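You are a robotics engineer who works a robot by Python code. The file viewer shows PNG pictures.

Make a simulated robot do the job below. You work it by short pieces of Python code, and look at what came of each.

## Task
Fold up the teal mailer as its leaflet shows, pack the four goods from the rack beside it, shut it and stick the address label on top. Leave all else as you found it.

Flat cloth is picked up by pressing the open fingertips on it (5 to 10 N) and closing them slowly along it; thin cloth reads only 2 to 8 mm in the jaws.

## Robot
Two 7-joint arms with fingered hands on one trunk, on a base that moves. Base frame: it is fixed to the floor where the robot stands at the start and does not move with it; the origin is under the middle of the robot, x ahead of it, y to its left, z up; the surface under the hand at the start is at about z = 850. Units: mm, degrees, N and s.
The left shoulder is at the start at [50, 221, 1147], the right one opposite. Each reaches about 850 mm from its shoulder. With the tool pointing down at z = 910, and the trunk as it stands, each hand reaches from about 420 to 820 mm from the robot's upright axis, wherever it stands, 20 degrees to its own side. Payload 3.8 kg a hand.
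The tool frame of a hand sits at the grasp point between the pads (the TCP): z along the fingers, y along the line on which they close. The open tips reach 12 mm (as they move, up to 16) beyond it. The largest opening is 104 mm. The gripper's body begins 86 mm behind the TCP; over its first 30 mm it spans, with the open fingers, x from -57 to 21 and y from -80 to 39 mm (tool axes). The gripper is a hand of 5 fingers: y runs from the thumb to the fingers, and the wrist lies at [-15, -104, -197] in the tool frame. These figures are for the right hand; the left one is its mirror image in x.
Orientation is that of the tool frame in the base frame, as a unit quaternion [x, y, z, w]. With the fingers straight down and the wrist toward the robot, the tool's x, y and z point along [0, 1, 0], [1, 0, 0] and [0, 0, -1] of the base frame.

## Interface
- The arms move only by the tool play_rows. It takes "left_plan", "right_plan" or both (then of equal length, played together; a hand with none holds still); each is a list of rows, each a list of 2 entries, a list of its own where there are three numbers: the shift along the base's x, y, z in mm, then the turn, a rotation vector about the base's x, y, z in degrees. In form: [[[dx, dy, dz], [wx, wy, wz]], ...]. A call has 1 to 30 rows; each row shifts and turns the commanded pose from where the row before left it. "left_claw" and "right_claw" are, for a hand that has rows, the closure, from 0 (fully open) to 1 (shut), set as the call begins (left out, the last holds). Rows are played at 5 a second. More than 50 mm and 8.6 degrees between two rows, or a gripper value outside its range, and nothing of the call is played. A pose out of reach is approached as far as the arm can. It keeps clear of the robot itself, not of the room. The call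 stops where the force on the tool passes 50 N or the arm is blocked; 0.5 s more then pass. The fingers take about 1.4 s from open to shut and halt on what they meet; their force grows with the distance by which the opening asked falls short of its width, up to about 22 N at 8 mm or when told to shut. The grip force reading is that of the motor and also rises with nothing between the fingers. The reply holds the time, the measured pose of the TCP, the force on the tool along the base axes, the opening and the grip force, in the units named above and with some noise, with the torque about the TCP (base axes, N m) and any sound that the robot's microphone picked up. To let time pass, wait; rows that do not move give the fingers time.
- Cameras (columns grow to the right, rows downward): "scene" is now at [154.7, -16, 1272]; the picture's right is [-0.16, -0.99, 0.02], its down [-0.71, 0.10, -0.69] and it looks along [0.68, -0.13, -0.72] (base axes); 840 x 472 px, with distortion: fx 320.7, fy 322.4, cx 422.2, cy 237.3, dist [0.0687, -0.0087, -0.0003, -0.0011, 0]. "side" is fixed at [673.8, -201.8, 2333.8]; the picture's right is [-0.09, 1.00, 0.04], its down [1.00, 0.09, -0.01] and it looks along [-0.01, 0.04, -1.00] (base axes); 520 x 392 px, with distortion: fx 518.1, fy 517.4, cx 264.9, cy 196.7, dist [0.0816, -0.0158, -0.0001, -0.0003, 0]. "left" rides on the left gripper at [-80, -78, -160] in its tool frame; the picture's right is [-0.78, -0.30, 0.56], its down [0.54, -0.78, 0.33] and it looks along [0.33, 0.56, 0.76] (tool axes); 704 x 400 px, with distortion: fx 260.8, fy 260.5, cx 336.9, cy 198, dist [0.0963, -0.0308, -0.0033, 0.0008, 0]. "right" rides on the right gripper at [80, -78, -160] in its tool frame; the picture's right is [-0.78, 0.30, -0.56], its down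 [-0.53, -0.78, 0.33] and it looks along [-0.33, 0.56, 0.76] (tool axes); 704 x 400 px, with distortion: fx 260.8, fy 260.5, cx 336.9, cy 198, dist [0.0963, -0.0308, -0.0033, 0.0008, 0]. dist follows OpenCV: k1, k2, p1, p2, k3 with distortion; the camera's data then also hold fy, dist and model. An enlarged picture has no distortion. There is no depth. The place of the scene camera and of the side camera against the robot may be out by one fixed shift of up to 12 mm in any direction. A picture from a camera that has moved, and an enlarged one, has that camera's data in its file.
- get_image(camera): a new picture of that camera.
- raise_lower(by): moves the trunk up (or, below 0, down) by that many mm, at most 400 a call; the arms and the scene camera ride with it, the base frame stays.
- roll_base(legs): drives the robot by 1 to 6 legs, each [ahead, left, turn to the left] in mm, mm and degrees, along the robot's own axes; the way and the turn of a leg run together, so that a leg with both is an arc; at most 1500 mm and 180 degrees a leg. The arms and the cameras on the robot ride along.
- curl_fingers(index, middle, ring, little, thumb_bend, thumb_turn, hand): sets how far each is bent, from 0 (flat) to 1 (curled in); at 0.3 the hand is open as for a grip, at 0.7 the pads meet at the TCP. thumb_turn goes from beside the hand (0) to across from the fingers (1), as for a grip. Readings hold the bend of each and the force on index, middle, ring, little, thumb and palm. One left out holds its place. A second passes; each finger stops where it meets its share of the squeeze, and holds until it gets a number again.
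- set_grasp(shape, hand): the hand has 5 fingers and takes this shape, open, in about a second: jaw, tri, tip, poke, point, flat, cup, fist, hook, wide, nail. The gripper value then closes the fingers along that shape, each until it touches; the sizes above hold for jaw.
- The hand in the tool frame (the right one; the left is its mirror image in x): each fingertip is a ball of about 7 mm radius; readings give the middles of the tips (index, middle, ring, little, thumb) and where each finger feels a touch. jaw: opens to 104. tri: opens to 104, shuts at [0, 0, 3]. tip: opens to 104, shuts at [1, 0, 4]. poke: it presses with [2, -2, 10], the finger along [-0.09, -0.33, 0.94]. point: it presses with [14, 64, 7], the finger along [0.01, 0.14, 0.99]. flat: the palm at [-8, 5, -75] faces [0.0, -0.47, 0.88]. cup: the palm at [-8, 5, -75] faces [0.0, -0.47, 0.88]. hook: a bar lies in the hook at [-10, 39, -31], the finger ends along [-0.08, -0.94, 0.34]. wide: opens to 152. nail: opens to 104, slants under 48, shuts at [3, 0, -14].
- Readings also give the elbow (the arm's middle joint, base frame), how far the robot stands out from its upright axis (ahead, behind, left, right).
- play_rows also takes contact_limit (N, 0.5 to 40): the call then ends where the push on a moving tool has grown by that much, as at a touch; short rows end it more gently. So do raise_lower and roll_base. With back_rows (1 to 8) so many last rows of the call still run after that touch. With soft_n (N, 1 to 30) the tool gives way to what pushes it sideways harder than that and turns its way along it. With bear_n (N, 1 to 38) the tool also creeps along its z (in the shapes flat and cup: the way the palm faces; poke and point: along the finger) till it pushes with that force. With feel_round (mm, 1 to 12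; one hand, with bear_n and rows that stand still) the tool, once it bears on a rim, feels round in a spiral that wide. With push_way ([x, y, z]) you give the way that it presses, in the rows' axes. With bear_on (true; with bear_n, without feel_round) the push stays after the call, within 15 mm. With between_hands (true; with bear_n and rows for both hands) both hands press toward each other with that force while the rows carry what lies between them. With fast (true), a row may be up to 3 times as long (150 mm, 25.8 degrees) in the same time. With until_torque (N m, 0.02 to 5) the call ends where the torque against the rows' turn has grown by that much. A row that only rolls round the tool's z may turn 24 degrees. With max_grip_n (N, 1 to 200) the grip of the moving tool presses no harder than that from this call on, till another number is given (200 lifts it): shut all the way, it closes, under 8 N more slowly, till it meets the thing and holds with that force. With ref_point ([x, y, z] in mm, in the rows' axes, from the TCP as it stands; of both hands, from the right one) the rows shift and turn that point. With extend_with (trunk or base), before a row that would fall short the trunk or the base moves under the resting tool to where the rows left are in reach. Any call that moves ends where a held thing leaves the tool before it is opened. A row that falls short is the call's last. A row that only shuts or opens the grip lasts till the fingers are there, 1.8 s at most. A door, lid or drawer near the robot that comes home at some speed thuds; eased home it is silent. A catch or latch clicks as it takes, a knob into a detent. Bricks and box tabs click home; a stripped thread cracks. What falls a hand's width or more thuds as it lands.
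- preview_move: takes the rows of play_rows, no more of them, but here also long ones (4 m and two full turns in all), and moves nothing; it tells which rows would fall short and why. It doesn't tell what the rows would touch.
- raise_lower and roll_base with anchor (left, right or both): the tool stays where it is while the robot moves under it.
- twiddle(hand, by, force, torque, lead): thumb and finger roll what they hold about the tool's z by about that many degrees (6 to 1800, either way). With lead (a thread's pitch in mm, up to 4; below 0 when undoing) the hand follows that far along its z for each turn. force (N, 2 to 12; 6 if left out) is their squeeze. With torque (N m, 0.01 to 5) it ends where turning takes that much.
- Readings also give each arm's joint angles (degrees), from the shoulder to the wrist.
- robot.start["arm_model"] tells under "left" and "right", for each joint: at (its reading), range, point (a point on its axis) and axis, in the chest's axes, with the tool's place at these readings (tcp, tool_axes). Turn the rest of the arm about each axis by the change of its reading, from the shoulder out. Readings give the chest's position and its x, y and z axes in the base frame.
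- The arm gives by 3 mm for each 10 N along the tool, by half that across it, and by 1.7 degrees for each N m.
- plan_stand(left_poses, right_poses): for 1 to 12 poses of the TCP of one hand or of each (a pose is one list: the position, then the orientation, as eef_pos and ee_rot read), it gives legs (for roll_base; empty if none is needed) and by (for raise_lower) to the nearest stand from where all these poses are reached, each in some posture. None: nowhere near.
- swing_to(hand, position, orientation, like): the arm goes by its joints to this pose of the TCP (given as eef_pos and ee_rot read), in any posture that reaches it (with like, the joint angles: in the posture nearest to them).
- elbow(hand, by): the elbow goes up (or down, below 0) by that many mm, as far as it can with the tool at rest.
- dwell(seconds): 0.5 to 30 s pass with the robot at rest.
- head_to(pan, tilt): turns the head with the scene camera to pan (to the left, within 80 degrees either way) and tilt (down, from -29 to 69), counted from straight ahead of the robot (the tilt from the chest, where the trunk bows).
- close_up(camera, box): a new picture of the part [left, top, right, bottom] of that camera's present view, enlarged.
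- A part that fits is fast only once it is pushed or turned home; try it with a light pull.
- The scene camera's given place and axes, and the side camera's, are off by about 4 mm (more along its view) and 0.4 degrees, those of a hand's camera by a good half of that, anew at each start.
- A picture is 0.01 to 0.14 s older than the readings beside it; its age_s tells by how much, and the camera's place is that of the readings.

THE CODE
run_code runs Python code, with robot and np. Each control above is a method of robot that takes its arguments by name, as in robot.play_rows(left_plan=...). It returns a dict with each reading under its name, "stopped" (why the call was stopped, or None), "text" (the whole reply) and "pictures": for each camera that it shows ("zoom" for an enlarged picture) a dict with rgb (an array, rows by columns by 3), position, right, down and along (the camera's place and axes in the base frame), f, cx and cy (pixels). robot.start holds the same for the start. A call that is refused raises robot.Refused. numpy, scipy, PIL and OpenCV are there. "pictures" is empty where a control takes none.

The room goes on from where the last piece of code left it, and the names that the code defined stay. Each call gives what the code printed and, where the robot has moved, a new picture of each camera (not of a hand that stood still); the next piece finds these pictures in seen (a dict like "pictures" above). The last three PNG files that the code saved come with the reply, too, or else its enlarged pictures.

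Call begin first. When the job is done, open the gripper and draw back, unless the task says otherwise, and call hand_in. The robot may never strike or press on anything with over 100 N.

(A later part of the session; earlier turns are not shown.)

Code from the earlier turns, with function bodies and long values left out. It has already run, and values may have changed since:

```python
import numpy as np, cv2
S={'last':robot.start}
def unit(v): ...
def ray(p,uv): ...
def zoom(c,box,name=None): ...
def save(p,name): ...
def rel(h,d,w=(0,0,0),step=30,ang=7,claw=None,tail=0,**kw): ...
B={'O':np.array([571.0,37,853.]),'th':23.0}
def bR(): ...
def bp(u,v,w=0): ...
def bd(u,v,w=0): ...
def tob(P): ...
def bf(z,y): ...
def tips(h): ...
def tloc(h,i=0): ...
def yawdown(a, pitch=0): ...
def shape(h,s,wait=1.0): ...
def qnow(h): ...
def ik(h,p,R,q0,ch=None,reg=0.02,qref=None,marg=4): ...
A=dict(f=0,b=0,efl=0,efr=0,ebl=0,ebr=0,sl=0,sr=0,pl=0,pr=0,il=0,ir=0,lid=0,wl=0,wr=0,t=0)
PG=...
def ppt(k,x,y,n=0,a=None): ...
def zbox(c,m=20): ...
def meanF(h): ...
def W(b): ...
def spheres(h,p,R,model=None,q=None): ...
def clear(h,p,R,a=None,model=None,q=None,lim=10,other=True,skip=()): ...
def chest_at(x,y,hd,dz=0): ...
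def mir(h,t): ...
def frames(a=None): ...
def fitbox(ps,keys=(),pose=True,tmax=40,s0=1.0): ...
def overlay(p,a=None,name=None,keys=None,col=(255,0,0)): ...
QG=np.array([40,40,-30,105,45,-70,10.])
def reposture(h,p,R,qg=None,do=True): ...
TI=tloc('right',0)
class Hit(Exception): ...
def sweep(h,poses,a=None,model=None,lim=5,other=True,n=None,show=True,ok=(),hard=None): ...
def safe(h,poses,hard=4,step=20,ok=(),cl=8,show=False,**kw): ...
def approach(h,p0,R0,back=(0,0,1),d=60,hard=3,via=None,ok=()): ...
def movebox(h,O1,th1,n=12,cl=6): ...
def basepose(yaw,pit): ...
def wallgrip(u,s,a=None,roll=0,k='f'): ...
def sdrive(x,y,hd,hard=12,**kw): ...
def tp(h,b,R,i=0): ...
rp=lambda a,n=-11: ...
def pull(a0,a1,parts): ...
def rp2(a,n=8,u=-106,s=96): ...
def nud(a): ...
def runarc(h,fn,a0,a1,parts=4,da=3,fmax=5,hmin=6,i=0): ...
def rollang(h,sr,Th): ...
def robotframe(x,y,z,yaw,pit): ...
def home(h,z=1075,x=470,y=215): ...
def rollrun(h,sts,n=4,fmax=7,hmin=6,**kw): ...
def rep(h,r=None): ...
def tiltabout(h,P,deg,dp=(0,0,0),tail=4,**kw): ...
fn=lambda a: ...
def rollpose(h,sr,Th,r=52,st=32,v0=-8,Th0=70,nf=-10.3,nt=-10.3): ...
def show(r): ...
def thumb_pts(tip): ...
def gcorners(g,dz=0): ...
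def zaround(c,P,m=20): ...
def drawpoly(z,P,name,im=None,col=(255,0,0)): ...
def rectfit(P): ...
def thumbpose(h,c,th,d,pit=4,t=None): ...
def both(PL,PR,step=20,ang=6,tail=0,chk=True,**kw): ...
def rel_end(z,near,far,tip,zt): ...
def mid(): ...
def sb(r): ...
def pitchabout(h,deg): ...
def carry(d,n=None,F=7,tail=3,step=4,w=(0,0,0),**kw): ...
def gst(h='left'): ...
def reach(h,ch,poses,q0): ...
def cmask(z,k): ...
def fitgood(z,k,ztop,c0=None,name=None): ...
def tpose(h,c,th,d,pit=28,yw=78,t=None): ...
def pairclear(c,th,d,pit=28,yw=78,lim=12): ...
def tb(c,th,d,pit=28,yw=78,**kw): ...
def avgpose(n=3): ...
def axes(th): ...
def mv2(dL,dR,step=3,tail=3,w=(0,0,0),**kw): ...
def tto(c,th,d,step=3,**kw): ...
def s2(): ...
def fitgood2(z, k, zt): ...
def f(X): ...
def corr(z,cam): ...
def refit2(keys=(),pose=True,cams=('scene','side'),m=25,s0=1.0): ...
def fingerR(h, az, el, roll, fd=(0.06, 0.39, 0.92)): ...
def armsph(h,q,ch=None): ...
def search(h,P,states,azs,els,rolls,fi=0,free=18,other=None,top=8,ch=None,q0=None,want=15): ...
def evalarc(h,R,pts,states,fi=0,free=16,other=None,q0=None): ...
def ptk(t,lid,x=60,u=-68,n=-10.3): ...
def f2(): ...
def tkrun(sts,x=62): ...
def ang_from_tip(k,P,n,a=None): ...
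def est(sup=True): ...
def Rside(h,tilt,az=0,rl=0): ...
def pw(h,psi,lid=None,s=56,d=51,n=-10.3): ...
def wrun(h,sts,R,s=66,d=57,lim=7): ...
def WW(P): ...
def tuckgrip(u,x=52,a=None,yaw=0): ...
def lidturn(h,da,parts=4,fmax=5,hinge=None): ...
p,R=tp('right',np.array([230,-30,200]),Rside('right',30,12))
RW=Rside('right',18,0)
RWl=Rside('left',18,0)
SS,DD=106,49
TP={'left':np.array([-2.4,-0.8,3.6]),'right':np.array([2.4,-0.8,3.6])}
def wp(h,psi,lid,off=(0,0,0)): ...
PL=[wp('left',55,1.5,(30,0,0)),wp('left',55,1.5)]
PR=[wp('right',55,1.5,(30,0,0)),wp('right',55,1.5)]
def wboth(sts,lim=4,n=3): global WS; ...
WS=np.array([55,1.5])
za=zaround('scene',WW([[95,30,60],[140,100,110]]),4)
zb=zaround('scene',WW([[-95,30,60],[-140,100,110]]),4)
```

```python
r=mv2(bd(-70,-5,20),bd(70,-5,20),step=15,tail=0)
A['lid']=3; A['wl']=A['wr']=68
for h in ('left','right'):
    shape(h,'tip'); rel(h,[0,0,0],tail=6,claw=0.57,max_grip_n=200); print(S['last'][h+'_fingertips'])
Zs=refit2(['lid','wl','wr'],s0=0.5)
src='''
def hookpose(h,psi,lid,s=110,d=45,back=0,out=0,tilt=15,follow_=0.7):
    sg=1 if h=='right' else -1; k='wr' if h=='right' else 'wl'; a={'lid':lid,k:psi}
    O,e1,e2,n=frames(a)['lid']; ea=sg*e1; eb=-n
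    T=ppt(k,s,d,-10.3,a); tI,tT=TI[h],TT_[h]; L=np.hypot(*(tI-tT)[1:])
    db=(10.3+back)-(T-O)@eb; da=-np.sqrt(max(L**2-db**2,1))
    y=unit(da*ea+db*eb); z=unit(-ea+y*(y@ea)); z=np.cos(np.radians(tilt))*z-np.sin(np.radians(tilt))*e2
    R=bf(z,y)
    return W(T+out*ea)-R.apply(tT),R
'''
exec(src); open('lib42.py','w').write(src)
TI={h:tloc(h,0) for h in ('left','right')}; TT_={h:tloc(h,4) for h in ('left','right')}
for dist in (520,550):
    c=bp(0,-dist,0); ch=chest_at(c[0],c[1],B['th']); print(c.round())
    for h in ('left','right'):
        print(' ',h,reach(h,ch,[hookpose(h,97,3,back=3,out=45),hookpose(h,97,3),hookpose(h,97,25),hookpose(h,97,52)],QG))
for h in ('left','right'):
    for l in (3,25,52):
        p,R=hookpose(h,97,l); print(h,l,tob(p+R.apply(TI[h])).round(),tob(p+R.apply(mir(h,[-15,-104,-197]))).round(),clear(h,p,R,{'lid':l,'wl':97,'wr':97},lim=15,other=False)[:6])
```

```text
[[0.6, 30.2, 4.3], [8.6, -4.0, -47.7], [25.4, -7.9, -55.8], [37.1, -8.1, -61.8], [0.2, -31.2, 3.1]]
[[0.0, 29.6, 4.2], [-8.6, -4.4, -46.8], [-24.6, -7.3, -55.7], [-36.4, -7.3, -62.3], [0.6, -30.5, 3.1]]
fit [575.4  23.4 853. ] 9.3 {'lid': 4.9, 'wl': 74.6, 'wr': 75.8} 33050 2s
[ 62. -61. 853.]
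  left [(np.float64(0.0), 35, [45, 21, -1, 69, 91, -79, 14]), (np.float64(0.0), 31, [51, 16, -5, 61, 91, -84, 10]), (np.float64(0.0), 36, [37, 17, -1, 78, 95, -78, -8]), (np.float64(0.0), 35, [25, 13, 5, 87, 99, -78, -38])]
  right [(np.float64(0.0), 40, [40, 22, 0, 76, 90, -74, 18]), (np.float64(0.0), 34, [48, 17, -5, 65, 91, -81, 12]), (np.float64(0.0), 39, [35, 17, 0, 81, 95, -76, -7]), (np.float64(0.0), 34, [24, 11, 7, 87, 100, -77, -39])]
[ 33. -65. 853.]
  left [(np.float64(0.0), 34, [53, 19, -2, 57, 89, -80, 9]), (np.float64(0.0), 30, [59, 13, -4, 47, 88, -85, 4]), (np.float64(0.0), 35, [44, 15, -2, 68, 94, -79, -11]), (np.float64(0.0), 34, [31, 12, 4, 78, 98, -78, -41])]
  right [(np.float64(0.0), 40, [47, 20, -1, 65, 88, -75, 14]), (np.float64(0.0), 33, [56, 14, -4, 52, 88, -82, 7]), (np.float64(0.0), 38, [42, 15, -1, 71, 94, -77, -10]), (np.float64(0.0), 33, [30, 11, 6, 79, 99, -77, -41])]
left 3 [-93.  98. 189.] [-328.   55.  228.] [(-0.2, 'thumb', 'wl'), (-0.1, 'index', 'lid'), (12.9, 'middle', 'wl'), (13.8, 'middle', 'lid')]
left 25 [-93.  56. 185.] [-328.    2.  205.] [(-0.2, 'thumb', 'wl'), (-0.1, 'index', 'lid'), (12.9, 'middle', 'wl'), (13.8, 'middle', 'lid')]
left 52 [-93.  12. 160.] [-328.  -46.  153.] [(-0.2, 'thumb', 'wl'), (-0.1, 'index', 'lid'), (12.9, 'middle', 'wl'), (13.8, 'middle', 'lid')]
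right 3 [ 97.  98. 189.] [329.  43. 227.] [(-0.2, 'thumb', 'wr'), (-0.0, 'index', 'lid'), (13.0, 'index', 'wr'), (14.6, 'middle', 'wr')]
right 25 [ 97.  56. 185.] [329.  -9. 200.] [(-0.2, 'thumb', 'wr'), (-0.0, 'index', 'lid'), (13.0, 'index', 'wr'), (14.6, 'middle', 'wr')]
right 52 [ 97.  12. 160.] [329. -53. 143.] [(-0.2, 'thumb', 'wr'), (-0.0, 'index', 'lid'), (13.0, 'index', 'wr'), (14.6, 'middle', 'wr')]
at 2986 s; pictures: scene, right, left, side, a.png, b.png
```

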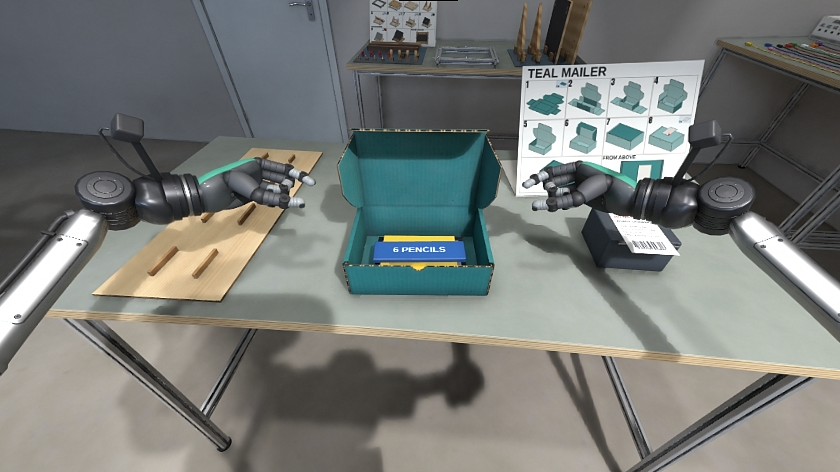

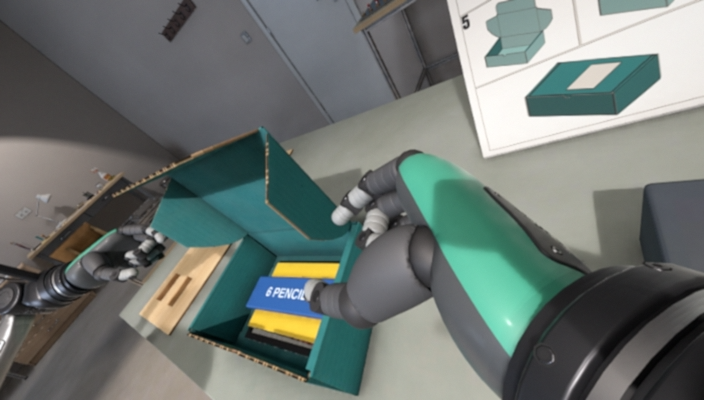

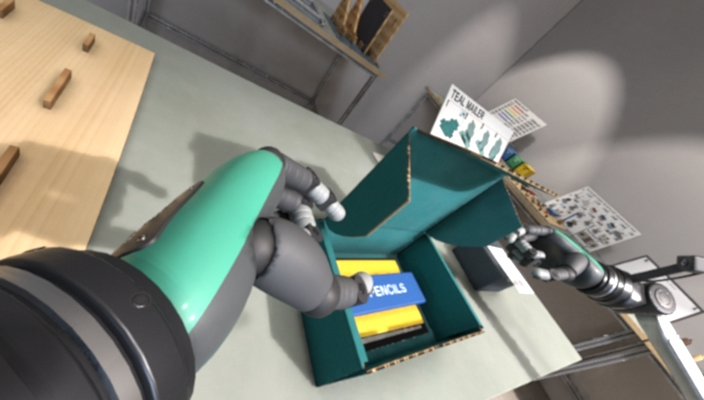

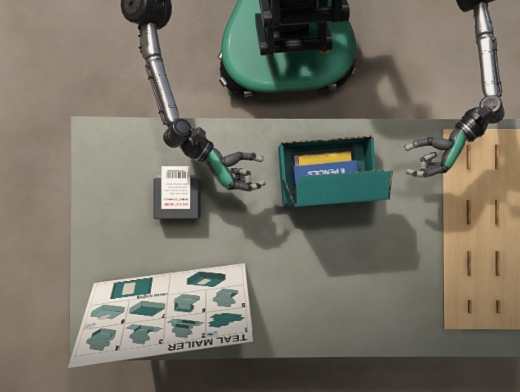

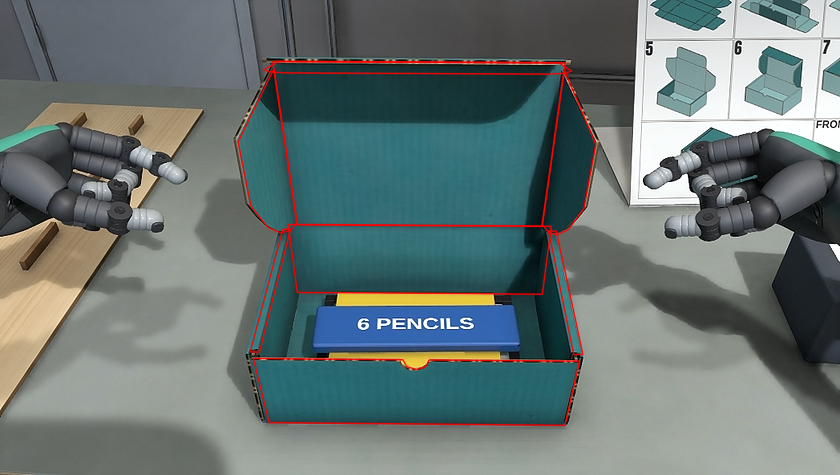

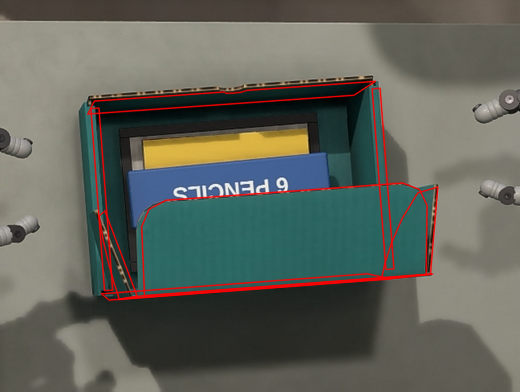

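```python
TI={h:np.array([0,30,4.2]) for h in ('left','right')}; TT_={h:np.array([0,-30.8,3.1]) for h in ('left','right')}
sdrive(40,-64,9.3,hard=10)
Zs=refit2(['lid'],s0=0.4); l0=A['lid']
PL=[hookpose('left',96,l0-2,back=2,out=60),hookpose('left',96,l0-2,back=2,out=26)]; PR=[hookpose('right',96,l0-2,back=2,out=60),hookpose('right',96,l0-2,back=2,out=26)]
sweep('left',PL,lim=12,hard=2); sweep('right',PR,lim=12,hard=2)
r=both(PL,PR,step=15,tail=2)
def f3():
    r=S['last']
    for h in ('left','right'):
        T=tob(tips(h)); print('    ',h[0],'idx',T[0].round().tolist(),'th',T[4].round().tolist(),'ff',r[h+'_finger forces'][0],r[h+'_finger forces'][4],'F',(meanF(h)@bR()).round(1).tolist(),end='')
    print()
f3()
for o in (12,0):
    r=both([hookpose('left',96,l0-2,back=2,out=o)],[hookpose('right',96,l0-2,back=2,out=o)],step=3,tail=3,contact_limit=4); f3()
A['wl']=A['wr']=95
Zs=refit2(['lid','wl','wr'],s0=0.4)
```

```text
base [33.5, -65.1, 9.9] None stops so far: 1, the hardest at 53 N
fit [576.   23.4 853. ] 9.4 {'lid': 4.4} 35779 1s
 leg 0 ikerr 0.0 q [57, 28, -19, 52, 107, -76, 6] []
 leg 1 ikerr 0.0 q [55, 26, -20, 57, 106, -72, 8] [(8.8, 'thumb', 'wl'), (11.1, 'index', 'lid'), (11.1, 'index', 'wl')]
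 leg 0 ikerr 0.0 q [58, 33, -27, 53, 116, -73, 4] []
 leg 1 ikerr 0.0 q [56, 32, -28, 58, 115, -68, 7] [(10.0, 'thumb', 'wr'), (10.7, 'index', 'wr'), (10.8, 'index', 'lid')]
     l idx [-127.0, 103.0, 186.0] th [-146.0, 45.0, 188.0] ff 0.0 0.0 F [-0.1, -0.1, -0.1]     r idx [126.0, 102.0, 187.0] th [145.0, 44.0, 188.0] ff 0.0 0.0 F [-0.1, 0.0, -0.1]
     l idx [-113.0, 100.0, 189.0] th [-133.0, 43.0, 191.0] ff 0.0 0.4 F [-0.7, -0.5, -0.1]     r idx [112.0, 102.0, 189.0] th [131.0, 46.0, 190.0] ff 0.1 0.4 F [0.5, -0.0, -0.1]
     l idx [-100.0, 103.0, 190.0] th [-119.0, 45.0, 192.0] ff 0.1 1.0 F [-1.0, -0.2, 0.0]     r idx [101.0, 100.0, 191.0] th [120.0, 44.0, 192.0] ff 0.0 1.2 F [1.3, 0.3, -0.8]
fit [575.3  24.5 853. ] 9.6 {'lid': 2.4, 'wl': 97.3, 'wr': 95.3} 38952 1s
at 2994 s; pictures: scene, right, left, side, a.png, b.png
```

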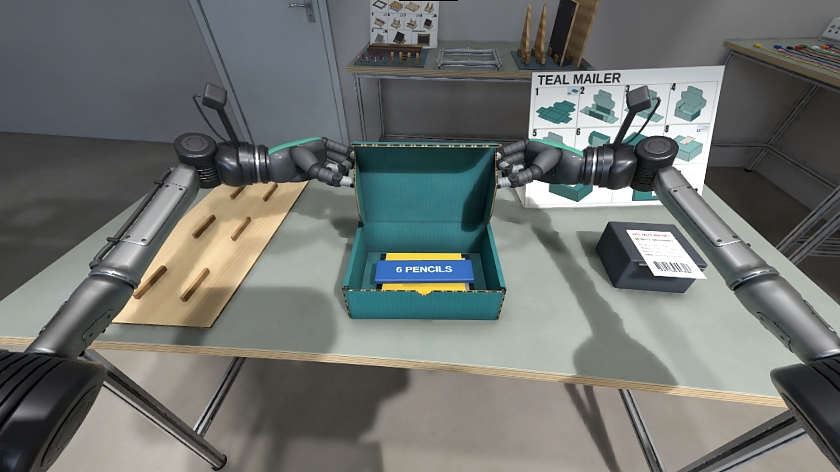

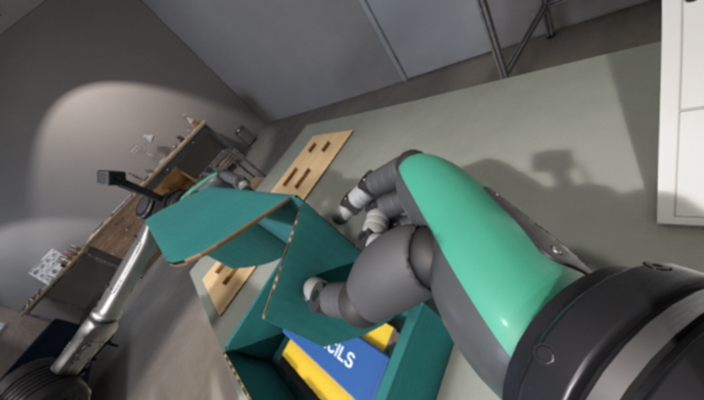

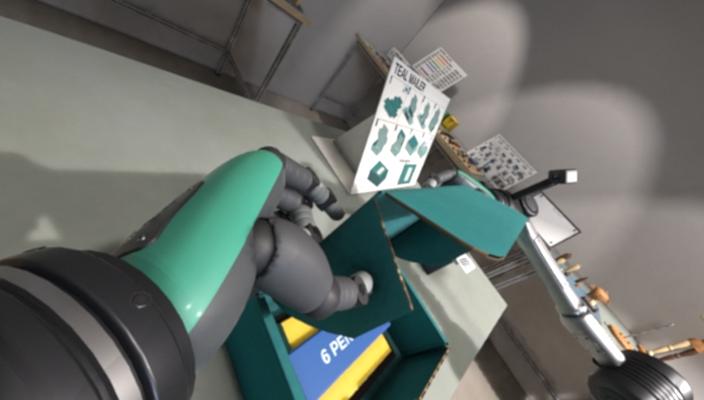

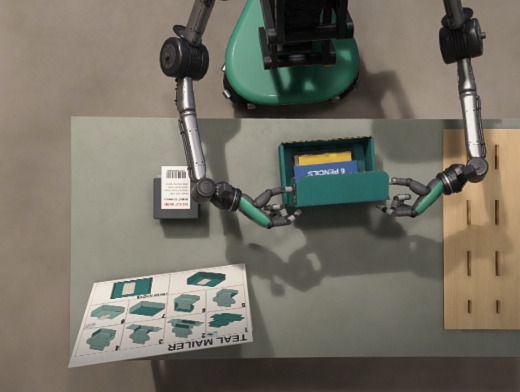

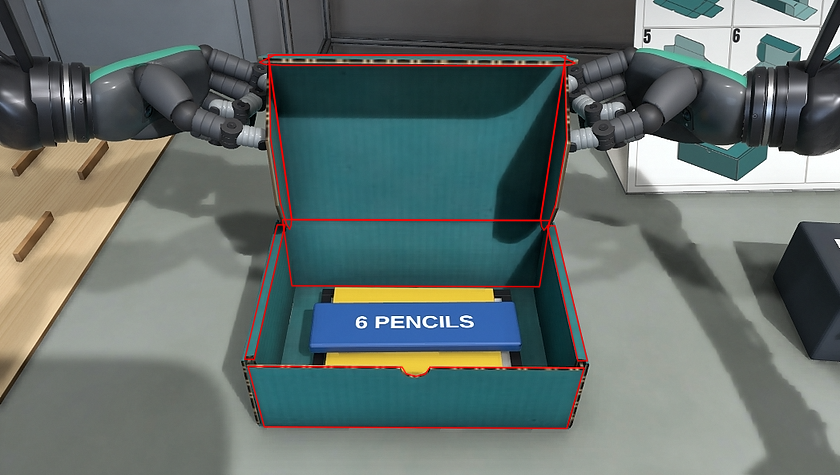

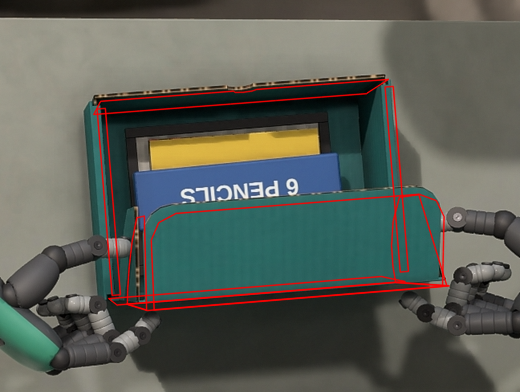

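```python
HS=l0-2
def hboth(lids,psi=97,lim=3.5):
    global HS
    for l in lids:
        T=np.linspace(HS,l,max(2,int(abs(l-HS)/2)+1))[1:]
        r=both([hookpose('left',psi,t,back=1) for t in T],[hookpose('right',psi,t,back=1) for t in T],step=5,tail=3,contact_limit=lim); HS=l; print(l,end=''); f3()
        if r['stopped'] or max(np.linalg.norm(meanF(h)) for h in ('left','right'))>4.5: print('HALT'); break
hboth([10,16,22,28])
A['lid']=HS-2
Zs=refit2(['lid'],s0=0.5)
za=zaround('scene',WW([[95,30,60],[140,100,110]]),4); zb=zaround('scene',WW([[-95,30,60],[-140,100,110]]),4)
save(np.hstack([zb['rgb'][:,140:700],za['rgb'][:,140:700]]),'c.png')
```

```text
10     l idx [-98.0, 85.0, 188.0] th [-120.0, 29.0, 183.0] ff 0.1 1.1 F [-0.8, 0.5, 0.4]     r idx [97.0, 85.0, 191.0] th [118.0, 29.0, 185.0] ff 0.0 0.9 F [1.2, 0.5, 0.5]
16     l idx [-98.0, 70.0, 189.0] th [-117.0, 23.0, 179.0] ff 2.0 1.1 F [-0.9, 1.5, 0.3]     r idx [97.0, 73.0, 189.0] th [119.0, 18.0, 176.0] ff 0.0 1.1 F [1.2, -0.1, 0.3]
22     l idx [-99.0, 61.0, 186.0] th [-117.0, 13.0, 172.0] ff 1.2 0.9 F [-1.3, 1.5, 0.4]     r idx [97.0, 62.0, 188.0] th [117.0, 8.0, 170.0] ff 0.1 0.8 F [1.1, -0.5, 0.2]
28     l idx [-98.0, 49.0, 183.0] th [-120.0, 1.0, 162.0] ff 1.8 1.0 F [-1.2, 1.7, 1.7]     r idx [99.0, 51.0, 184.0] th [121.0, -1.0, 161.0] ff 0.0 1.0 F [0.7, 0.0, -0.0]
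fit [574.3  24.6 853. ] 9.8 {'lid': 24.4} 30312 1s
at 3001 s; pictures: scene, right, left, side, a.png, b.png, c.png
```

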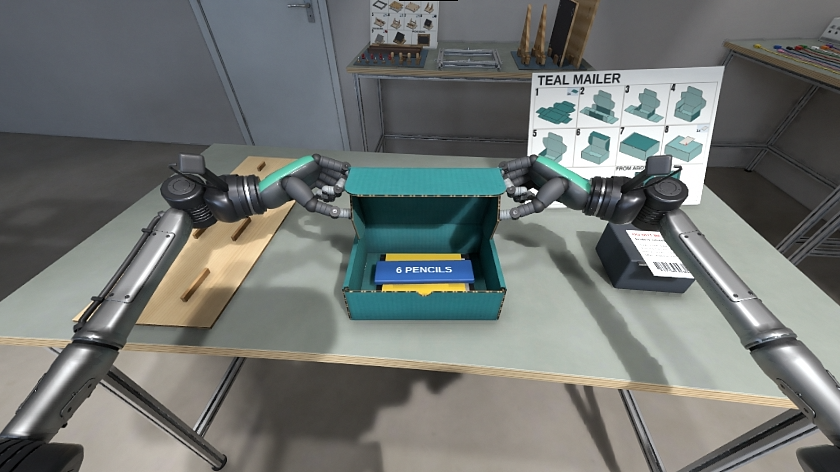

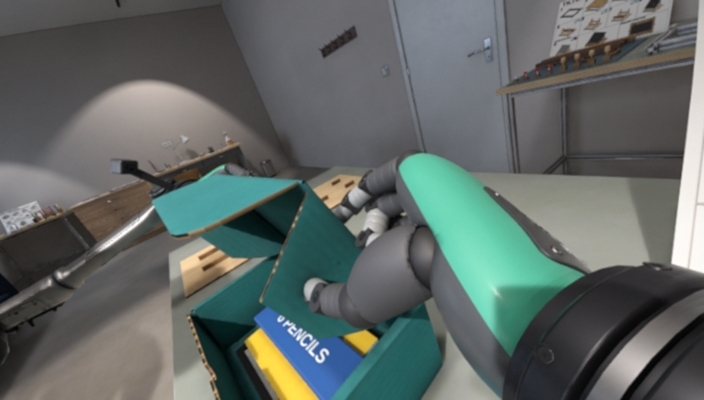

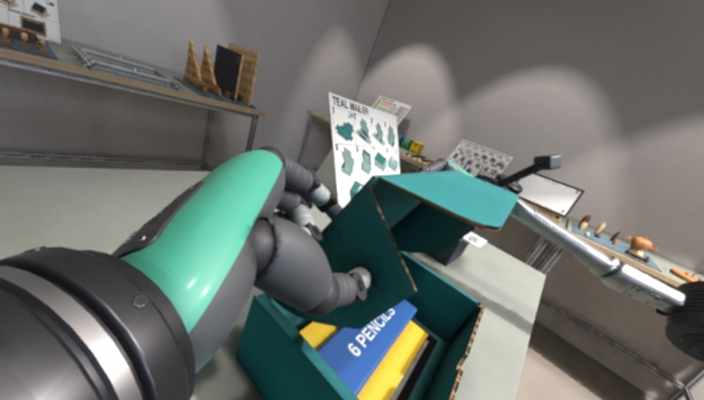

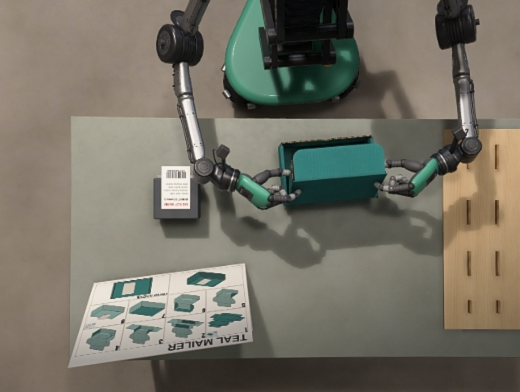

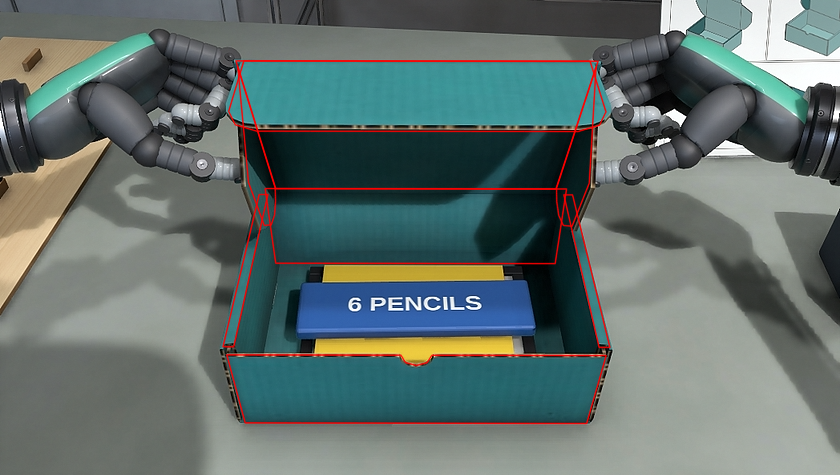

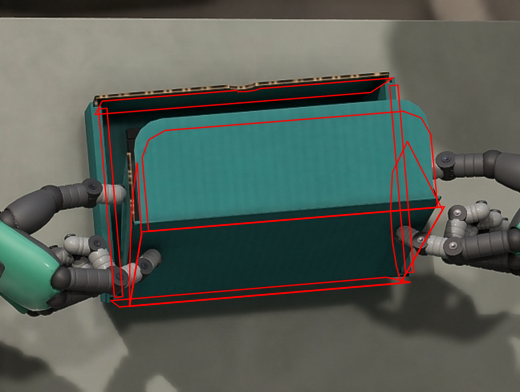

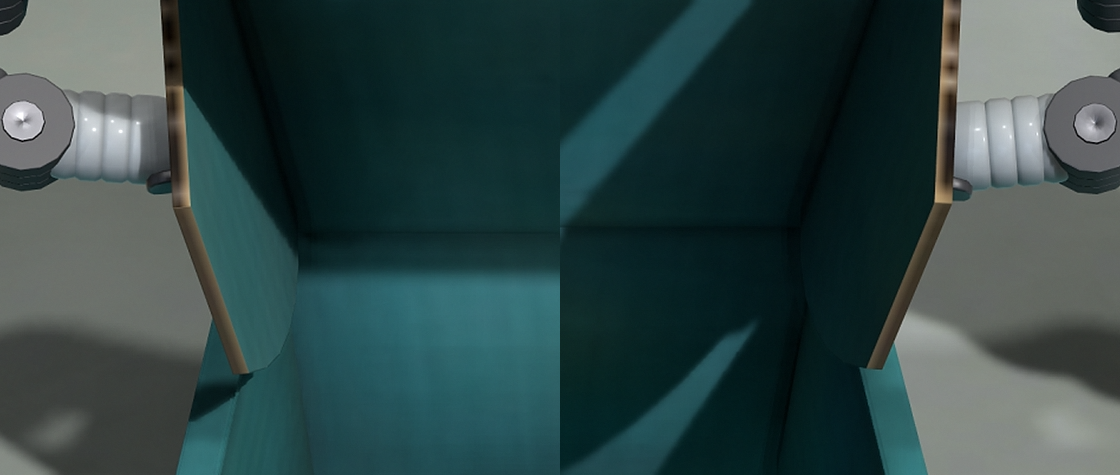

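```python
for h in ('left','right'): sweep(h,[hookpose(h,97,l,back=1) for l in (42,57)],a={'lid':80,'wl':97,'wr':97,'t':90},lim=25,other=False,show=False) 
p,R=hookpose('right',97,57); q,_=ik('right',p,R,qnow('right')); print(clear('right',p,R,{'lid':57},None,q,35,False)[:9])
hboth([35,42,49,56])
A['lid']=HS-2; A['wl']=A['wr']=92
Zs=refit2(['lid','t'],s0=0.5); zoom('right',[150,170,420,400],'c.png')
```

```text
[(-0.9, 'thumb', 'wr'), (-0.1, 'index', 'lid'), (13.2, 'middle', 'wr'), (14.5, 'middle', 'lid'), (14.6, 'index', 'wr'), (17.4, 'thumb', 'pr'), (20.4, 'thumb', 'ir'), (21.2, 'thumb', 'sr'), (23.3, 'ring', 'wr')]
35     l idx [-97.0, 37.0, 179.0] th [-118.0, -8.0, 152.0] ff 1.8 1.3 F [-2.0, 1.4, 1.0]     r idx [96.0, 38.0, 180.0] th [118.0, -9.0, 151.0] ff 0.3 0.9 F [1.3, 0.5, 0.5]
42     l idx [-99.0, 26.0, 172.0] th [-119.0, -17.0, 139.0] ff 2.2 1.0 F [-1.6, 0.7, 2.5]     r idx [99.0, 27.0, 171.0] th [120.0, -17.0, 137.0] ff 0.2 0.9 F [1.2, -0.1, 0.4]
49     l idx [-96.0, 16.0, 163.0] th [-117.0, -22.0, 125.0] ff 1.9 1.0 F [-0.8, 0.3, 2.2]     r idx [96.0, 18.0, 163.0] th [118.0, -22.0, 124.0] ff 0.2 1.0 F [1.2, 0.3, 0.4]
56     l idx [-99.0, 7.0, 155.0] th [-120.0, -26.0, 113.0] ff 1.9 0.8 F [-0.6, 1.1, 1.5]     r idx [98.0, 6.0, 156.0] th [119.0, -28.0, 112.0] ff 0.5 1.0 F [1.1, 0.4, 0.3]
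fit [573.2  23.7 853. ] 10.3 {'lid': 52.2, 't': 54.2} 25263 5s
at 3007 s; pictures: scene, right, left, side, a.png, b.png, c.png
```

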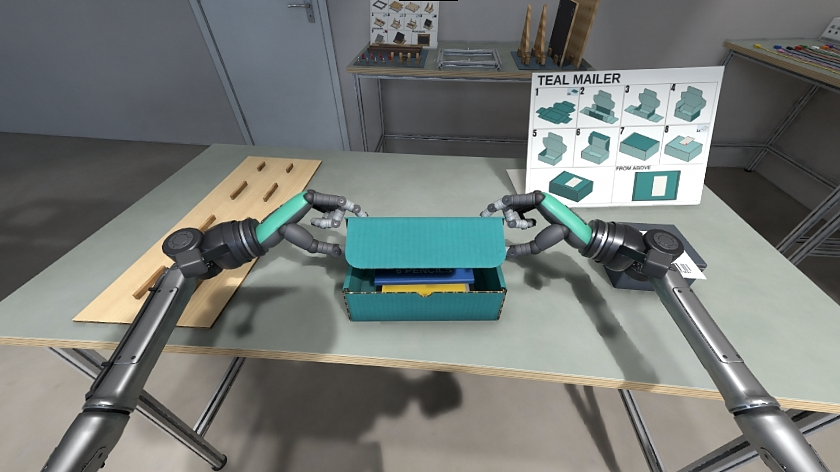

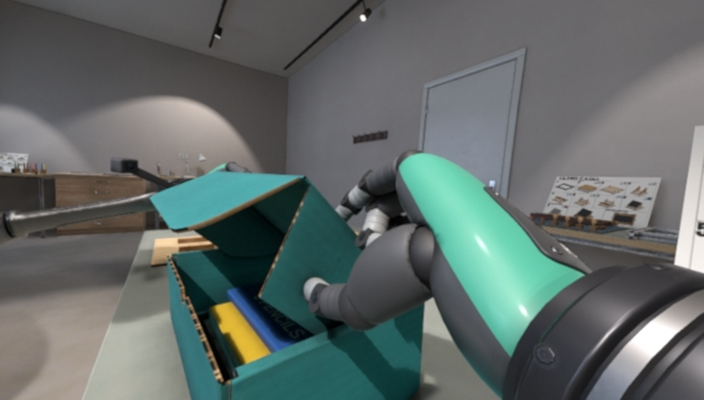

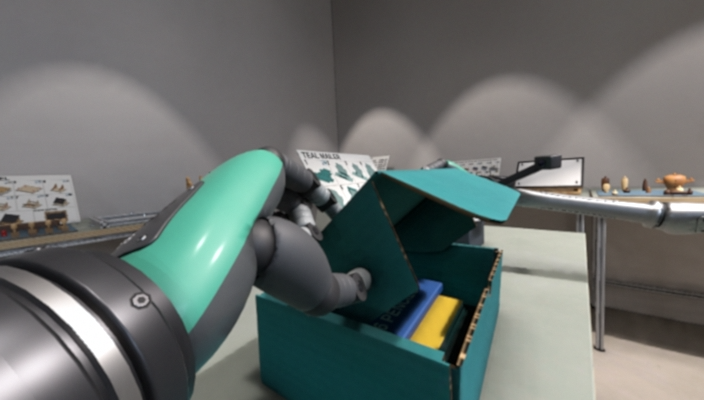

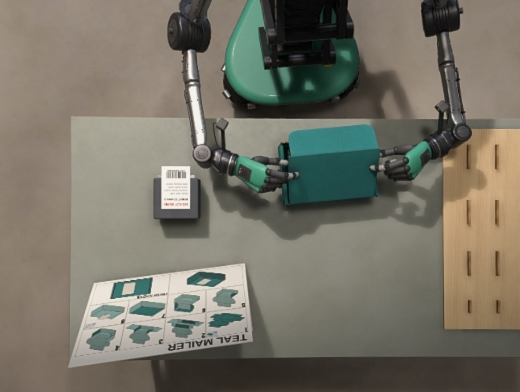

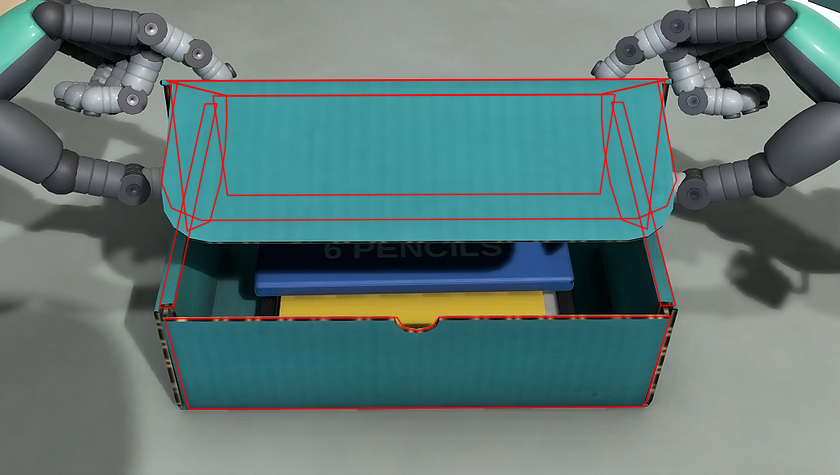

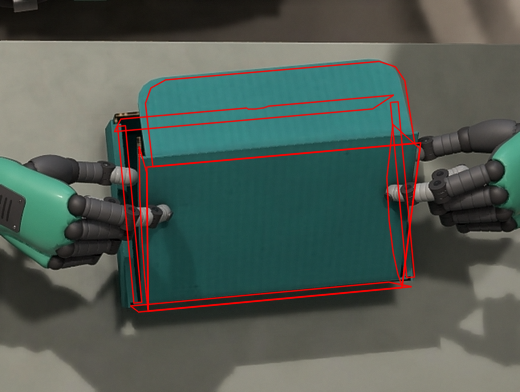

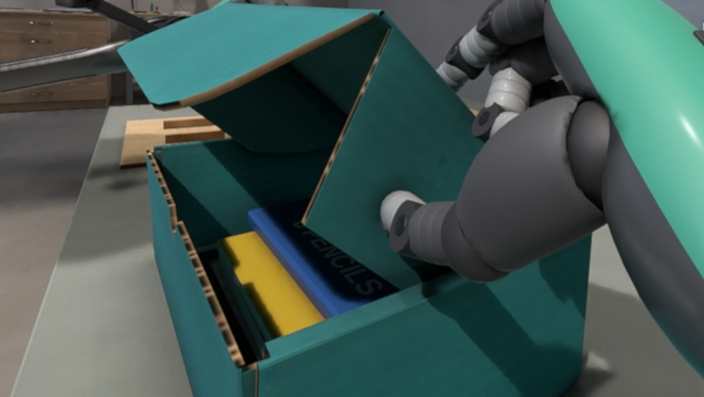

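```python
r=both([hookpose('left',97,56,back=1,out=9)],[hookpose('right',97,56,back=1,out=9)],step=2,tail=3); f3()
for l in (50,44,38,32):
    r=both([hookpose('left',97,l,back=1,out=9)],[hookpose('right',97,l,back=1,out=9)],step=4,tail=3); print(l,end=''); f3()
    if r['left_finger forces'][0]<0.25 and r['right_finger forces'][0]<0.25: break
r=both([hookpose('left',97,l-3,back=1,out=9),hookpose('left',97,l-3,back=1,out=70)],[hookpose('right',97,l-3,back=1,out=9),hookpose('right',97,l-3,back=1,out=70)],step=10,tail=1)
A['lid']=l; A['t']=70; A['wl']=A['wr']=89
Zs=[corr(zbox('scene',25),'scene'),corr(zbox('side',25),'side')]; fitbox(Zs,['lid'],s0=0.5)
overlay(Zs[0],name='a.png',keys=['lid','t','f']); z=zoom('right',[50,150,400,400]); overlay(z,name='b.png',keys=['lid','t','f','wr']); z=zoom('left',[320,150,670,400]); overlay(z,name='c.png',keys=['lid','t','f','wl'])
```

```text
l idx [-107.0, 6.0, 157.0] th [-128.0, -28.0, 112.0] ff 0.2 0.0 F [0.5, 0.6, 0.5]     r idx [106.0, 6.0, 154.0] th [128.0, -28.0, 111.0] ff 1.2 0.1 F [-0.6, 1.0, 0.6]
50     l idx [-108.0, 15.0, 164.0] th [-128.0, -22.0, 123.0] ff 0.0 0.0 F [0.3, 0.0, 0.1]     r idx [108.0, 15.0, 162.0] th [128.0, -24.0, 123.0] ff 0.4 0.1 F [0.1, 0.6, -0.0]
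44     l idx [-106.0, 23.0, 169.0] th [-128.0, -19.0, 133.0] ff 0.2 0.0 F [0.2, 0.2, 0.1]     r idx [106.0, 23.0, 172.0] th [127.0, -20.0, 136.0] ff 0.1 0.0 F [-0.1, 0.2, 0.1]
fit [573.7  24.1 853. ] 9.8 {'lid': 41.4} 31152 1s
at 3014 s; pictures: scene, right, left, side, a.png, b.png, c.png
```

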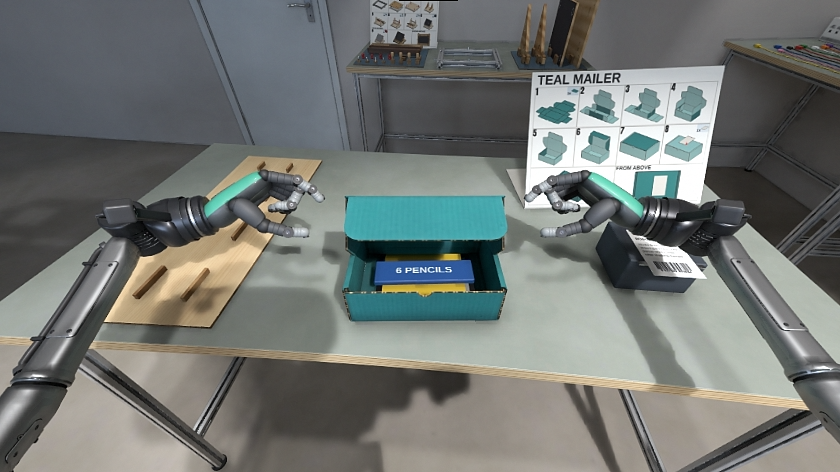

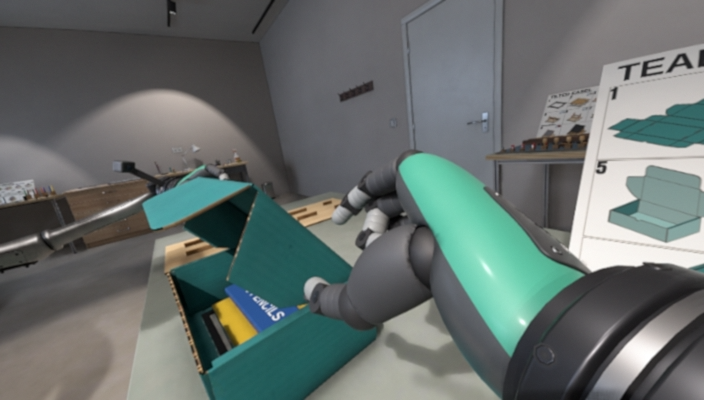

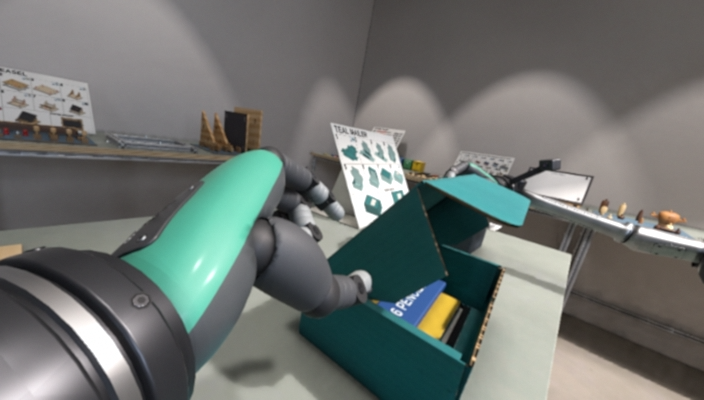

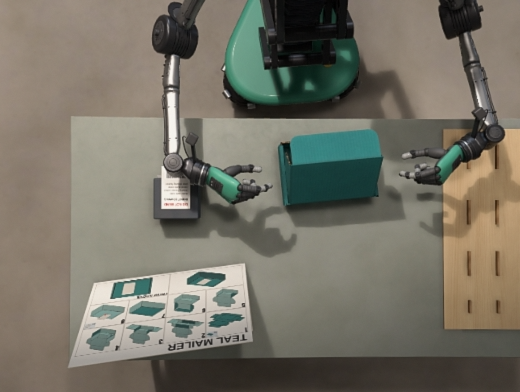

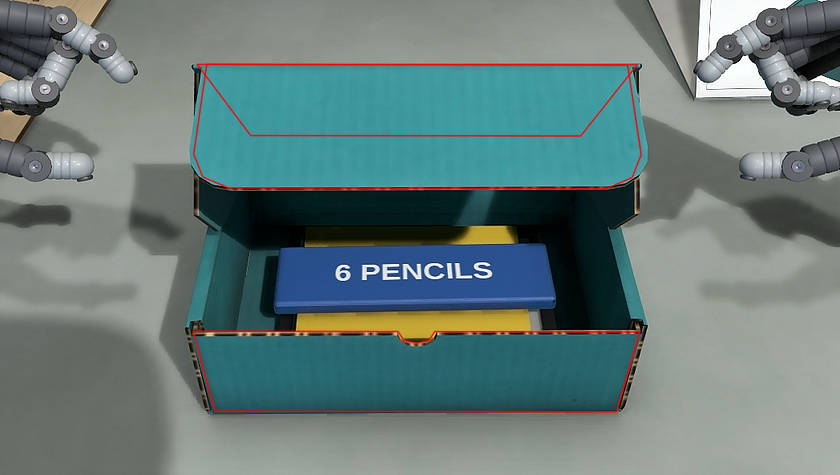

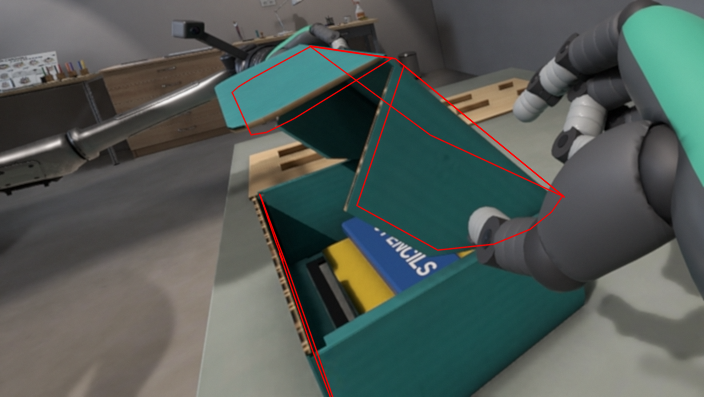

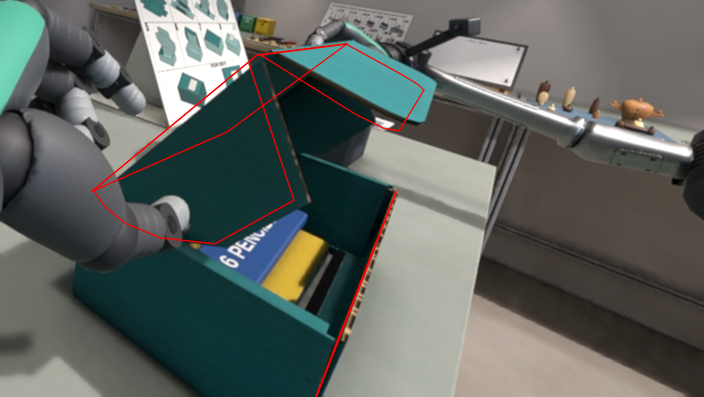

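```python
zr=zoom('right',[50,150,400,400]); zl=zoom('left',[320,150,670,400])
def onu(z,uv,u):
    d=ray(z,uv)[0]@bR(); o=tob(z['position']); return (o+d*(u-o[0])/d[0]).round(1)
print('crease R',onu(zr,(388,57),115),onu(zl,(346,43),115)); print('crease L',onu(zr,(311,46),-115),onu(zl,(258,55),-115))
print('wing corner',onu(zr,(346,208),117),onu(zl,(310,203),-117))
print('tuck tip',onu(zr,(238,128),92),onu(zl,(418,123),-92))
print('front top',onu(zr,(310,355),122),onu(zl,(392,186),122),onu(zr,(252,197),-122),onu(zl,(345,338),-122))
print('model',ppt('lid',114,159).round(1),ppt('wr',128,71).round(1),ppt('t',90,74).round(1),ppt('f',122,80).round(1),ppt('lid',0,0).round(1))
za=zoom('right',[120,150,300,300],'a.png'); zb=zoom('left',[420,150,600,300],'b.png')
```

```text
crease R [115.  -14.5 207. ] [115.  -10.  205.5]
crease L [-115.    -9.2  204.7] [-115.   -12.   205.6]
wing corner [117.  -53.  138.8] [-117.   -55.9  140. ]
tuck tip [ 92.  -85.2 187.8] [-92.  -87.7 189.2]
front top [122.  -86.2  78. ] [122.  -80.7  83.5] [-122.   -90.9   79.5] [-122.   -87.7   84.6]
model [114.  -10.7 205.4] [115.2 -47.7 137.3] [ 90.  -81.1 182.7] [122.  -84.8  80. ] [ 0.  86.9 79.9]
at 3014 s; pictures: a.png, b.png
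```

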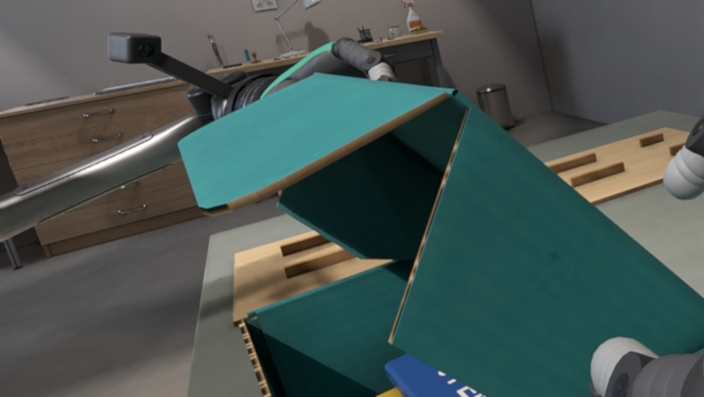

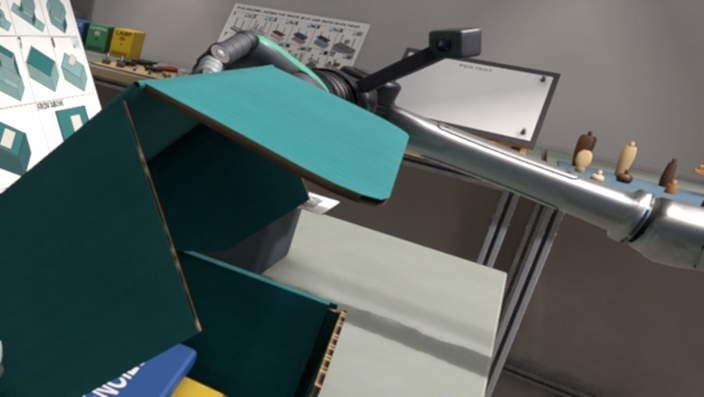

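```python
PG['t']=[(-109,0),(-109,57),(-103,70),(-90,76),(90,76),(103,70),(109,57),(109,0)]
A['lid']=42; A['t']=65; A['f']=88
r=mv2(bd(-25,-10,55),bd(25,-10,55),step=15,tail=0)
for h in ('left','right'): shape(h,'poke')
sdrive(-35,-78,9.8,hard=10)
RL=yawdown(-50,18); RR=yawdown(22,55)
def pl(l,s=128,u=-42,n=-10.3): return W(ppt('lid',u,s,n,{'lid':l}))-RL.apply(TP['left']),RL
def pt_(l,t,x=50,u=32,n=-10.3): return W(ppt('t',u,x,n,{'lid':l,'t':t}))-RR.apply(TP['right']),RR
for l,t in ((55,65),(55,102),(70,102)):
    a={'lid':l,'t':t}; (p1,R1),(p2,R2)=pl(l),pt_(l,t); q1,e1=ik('left',p1,R1,QG); q2,e2=ik('right',p2,R2,QG)
    print(l,t,q1.round().astype(int).tolist(),q2.round().astype(int).tolist(),round(e1+e2,1))
    print('  L',clear('left',p1,R1,a,None,q1,22,spheres('right',p2,R2,None,q2))[:5]); print('  R',clear('right',p2,R2,a,None,q2,22,False)[:5])
```

```text
base [-33.2, -77.4, 9.9] None stops so far: 1, the hardest at 53 N
55 65 [55, 23, -33, 89, 60, -67, -15] [5, 11, -21, 127, 1, -30, 9] 0.0
  L [(1.4, 'index', 'lid'), (3.1, 'thumb', 'lid'), (5.1, 'thumb', 't')]
  R [(1.3, 'index', 't'), (13.2, 'thumb', 't')]
55 102 [55, 23, -33, 89, 60, -67, -15] [5, 9, -20, 120, 4, -25, 5] 0.0
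  L [(1.4, 'index', 'lid'), (3.1, 'thumb', 'lid'), (6.5, 'thumb', 't')]
  R [(0.6, 'index', 't')]
70 102 [50, 25, -33, 94, 59, -64, -13] [0, 7, -19, 117, 8, -17, -3] 0.0
  L [(1.4, 'index', 'lid'), (10.0, 'thumb', 'lid'), (13.8, 'thumb', 't')]
  R [(0.2, 'index', 't'), (11.7, 'index', 'f'), (14.0, 'middle', 't'), (14.4, 'ring', 't'), (17.6, 'middle', 'lid')]
at 3022 s; pictures: scene, right, left, side
```

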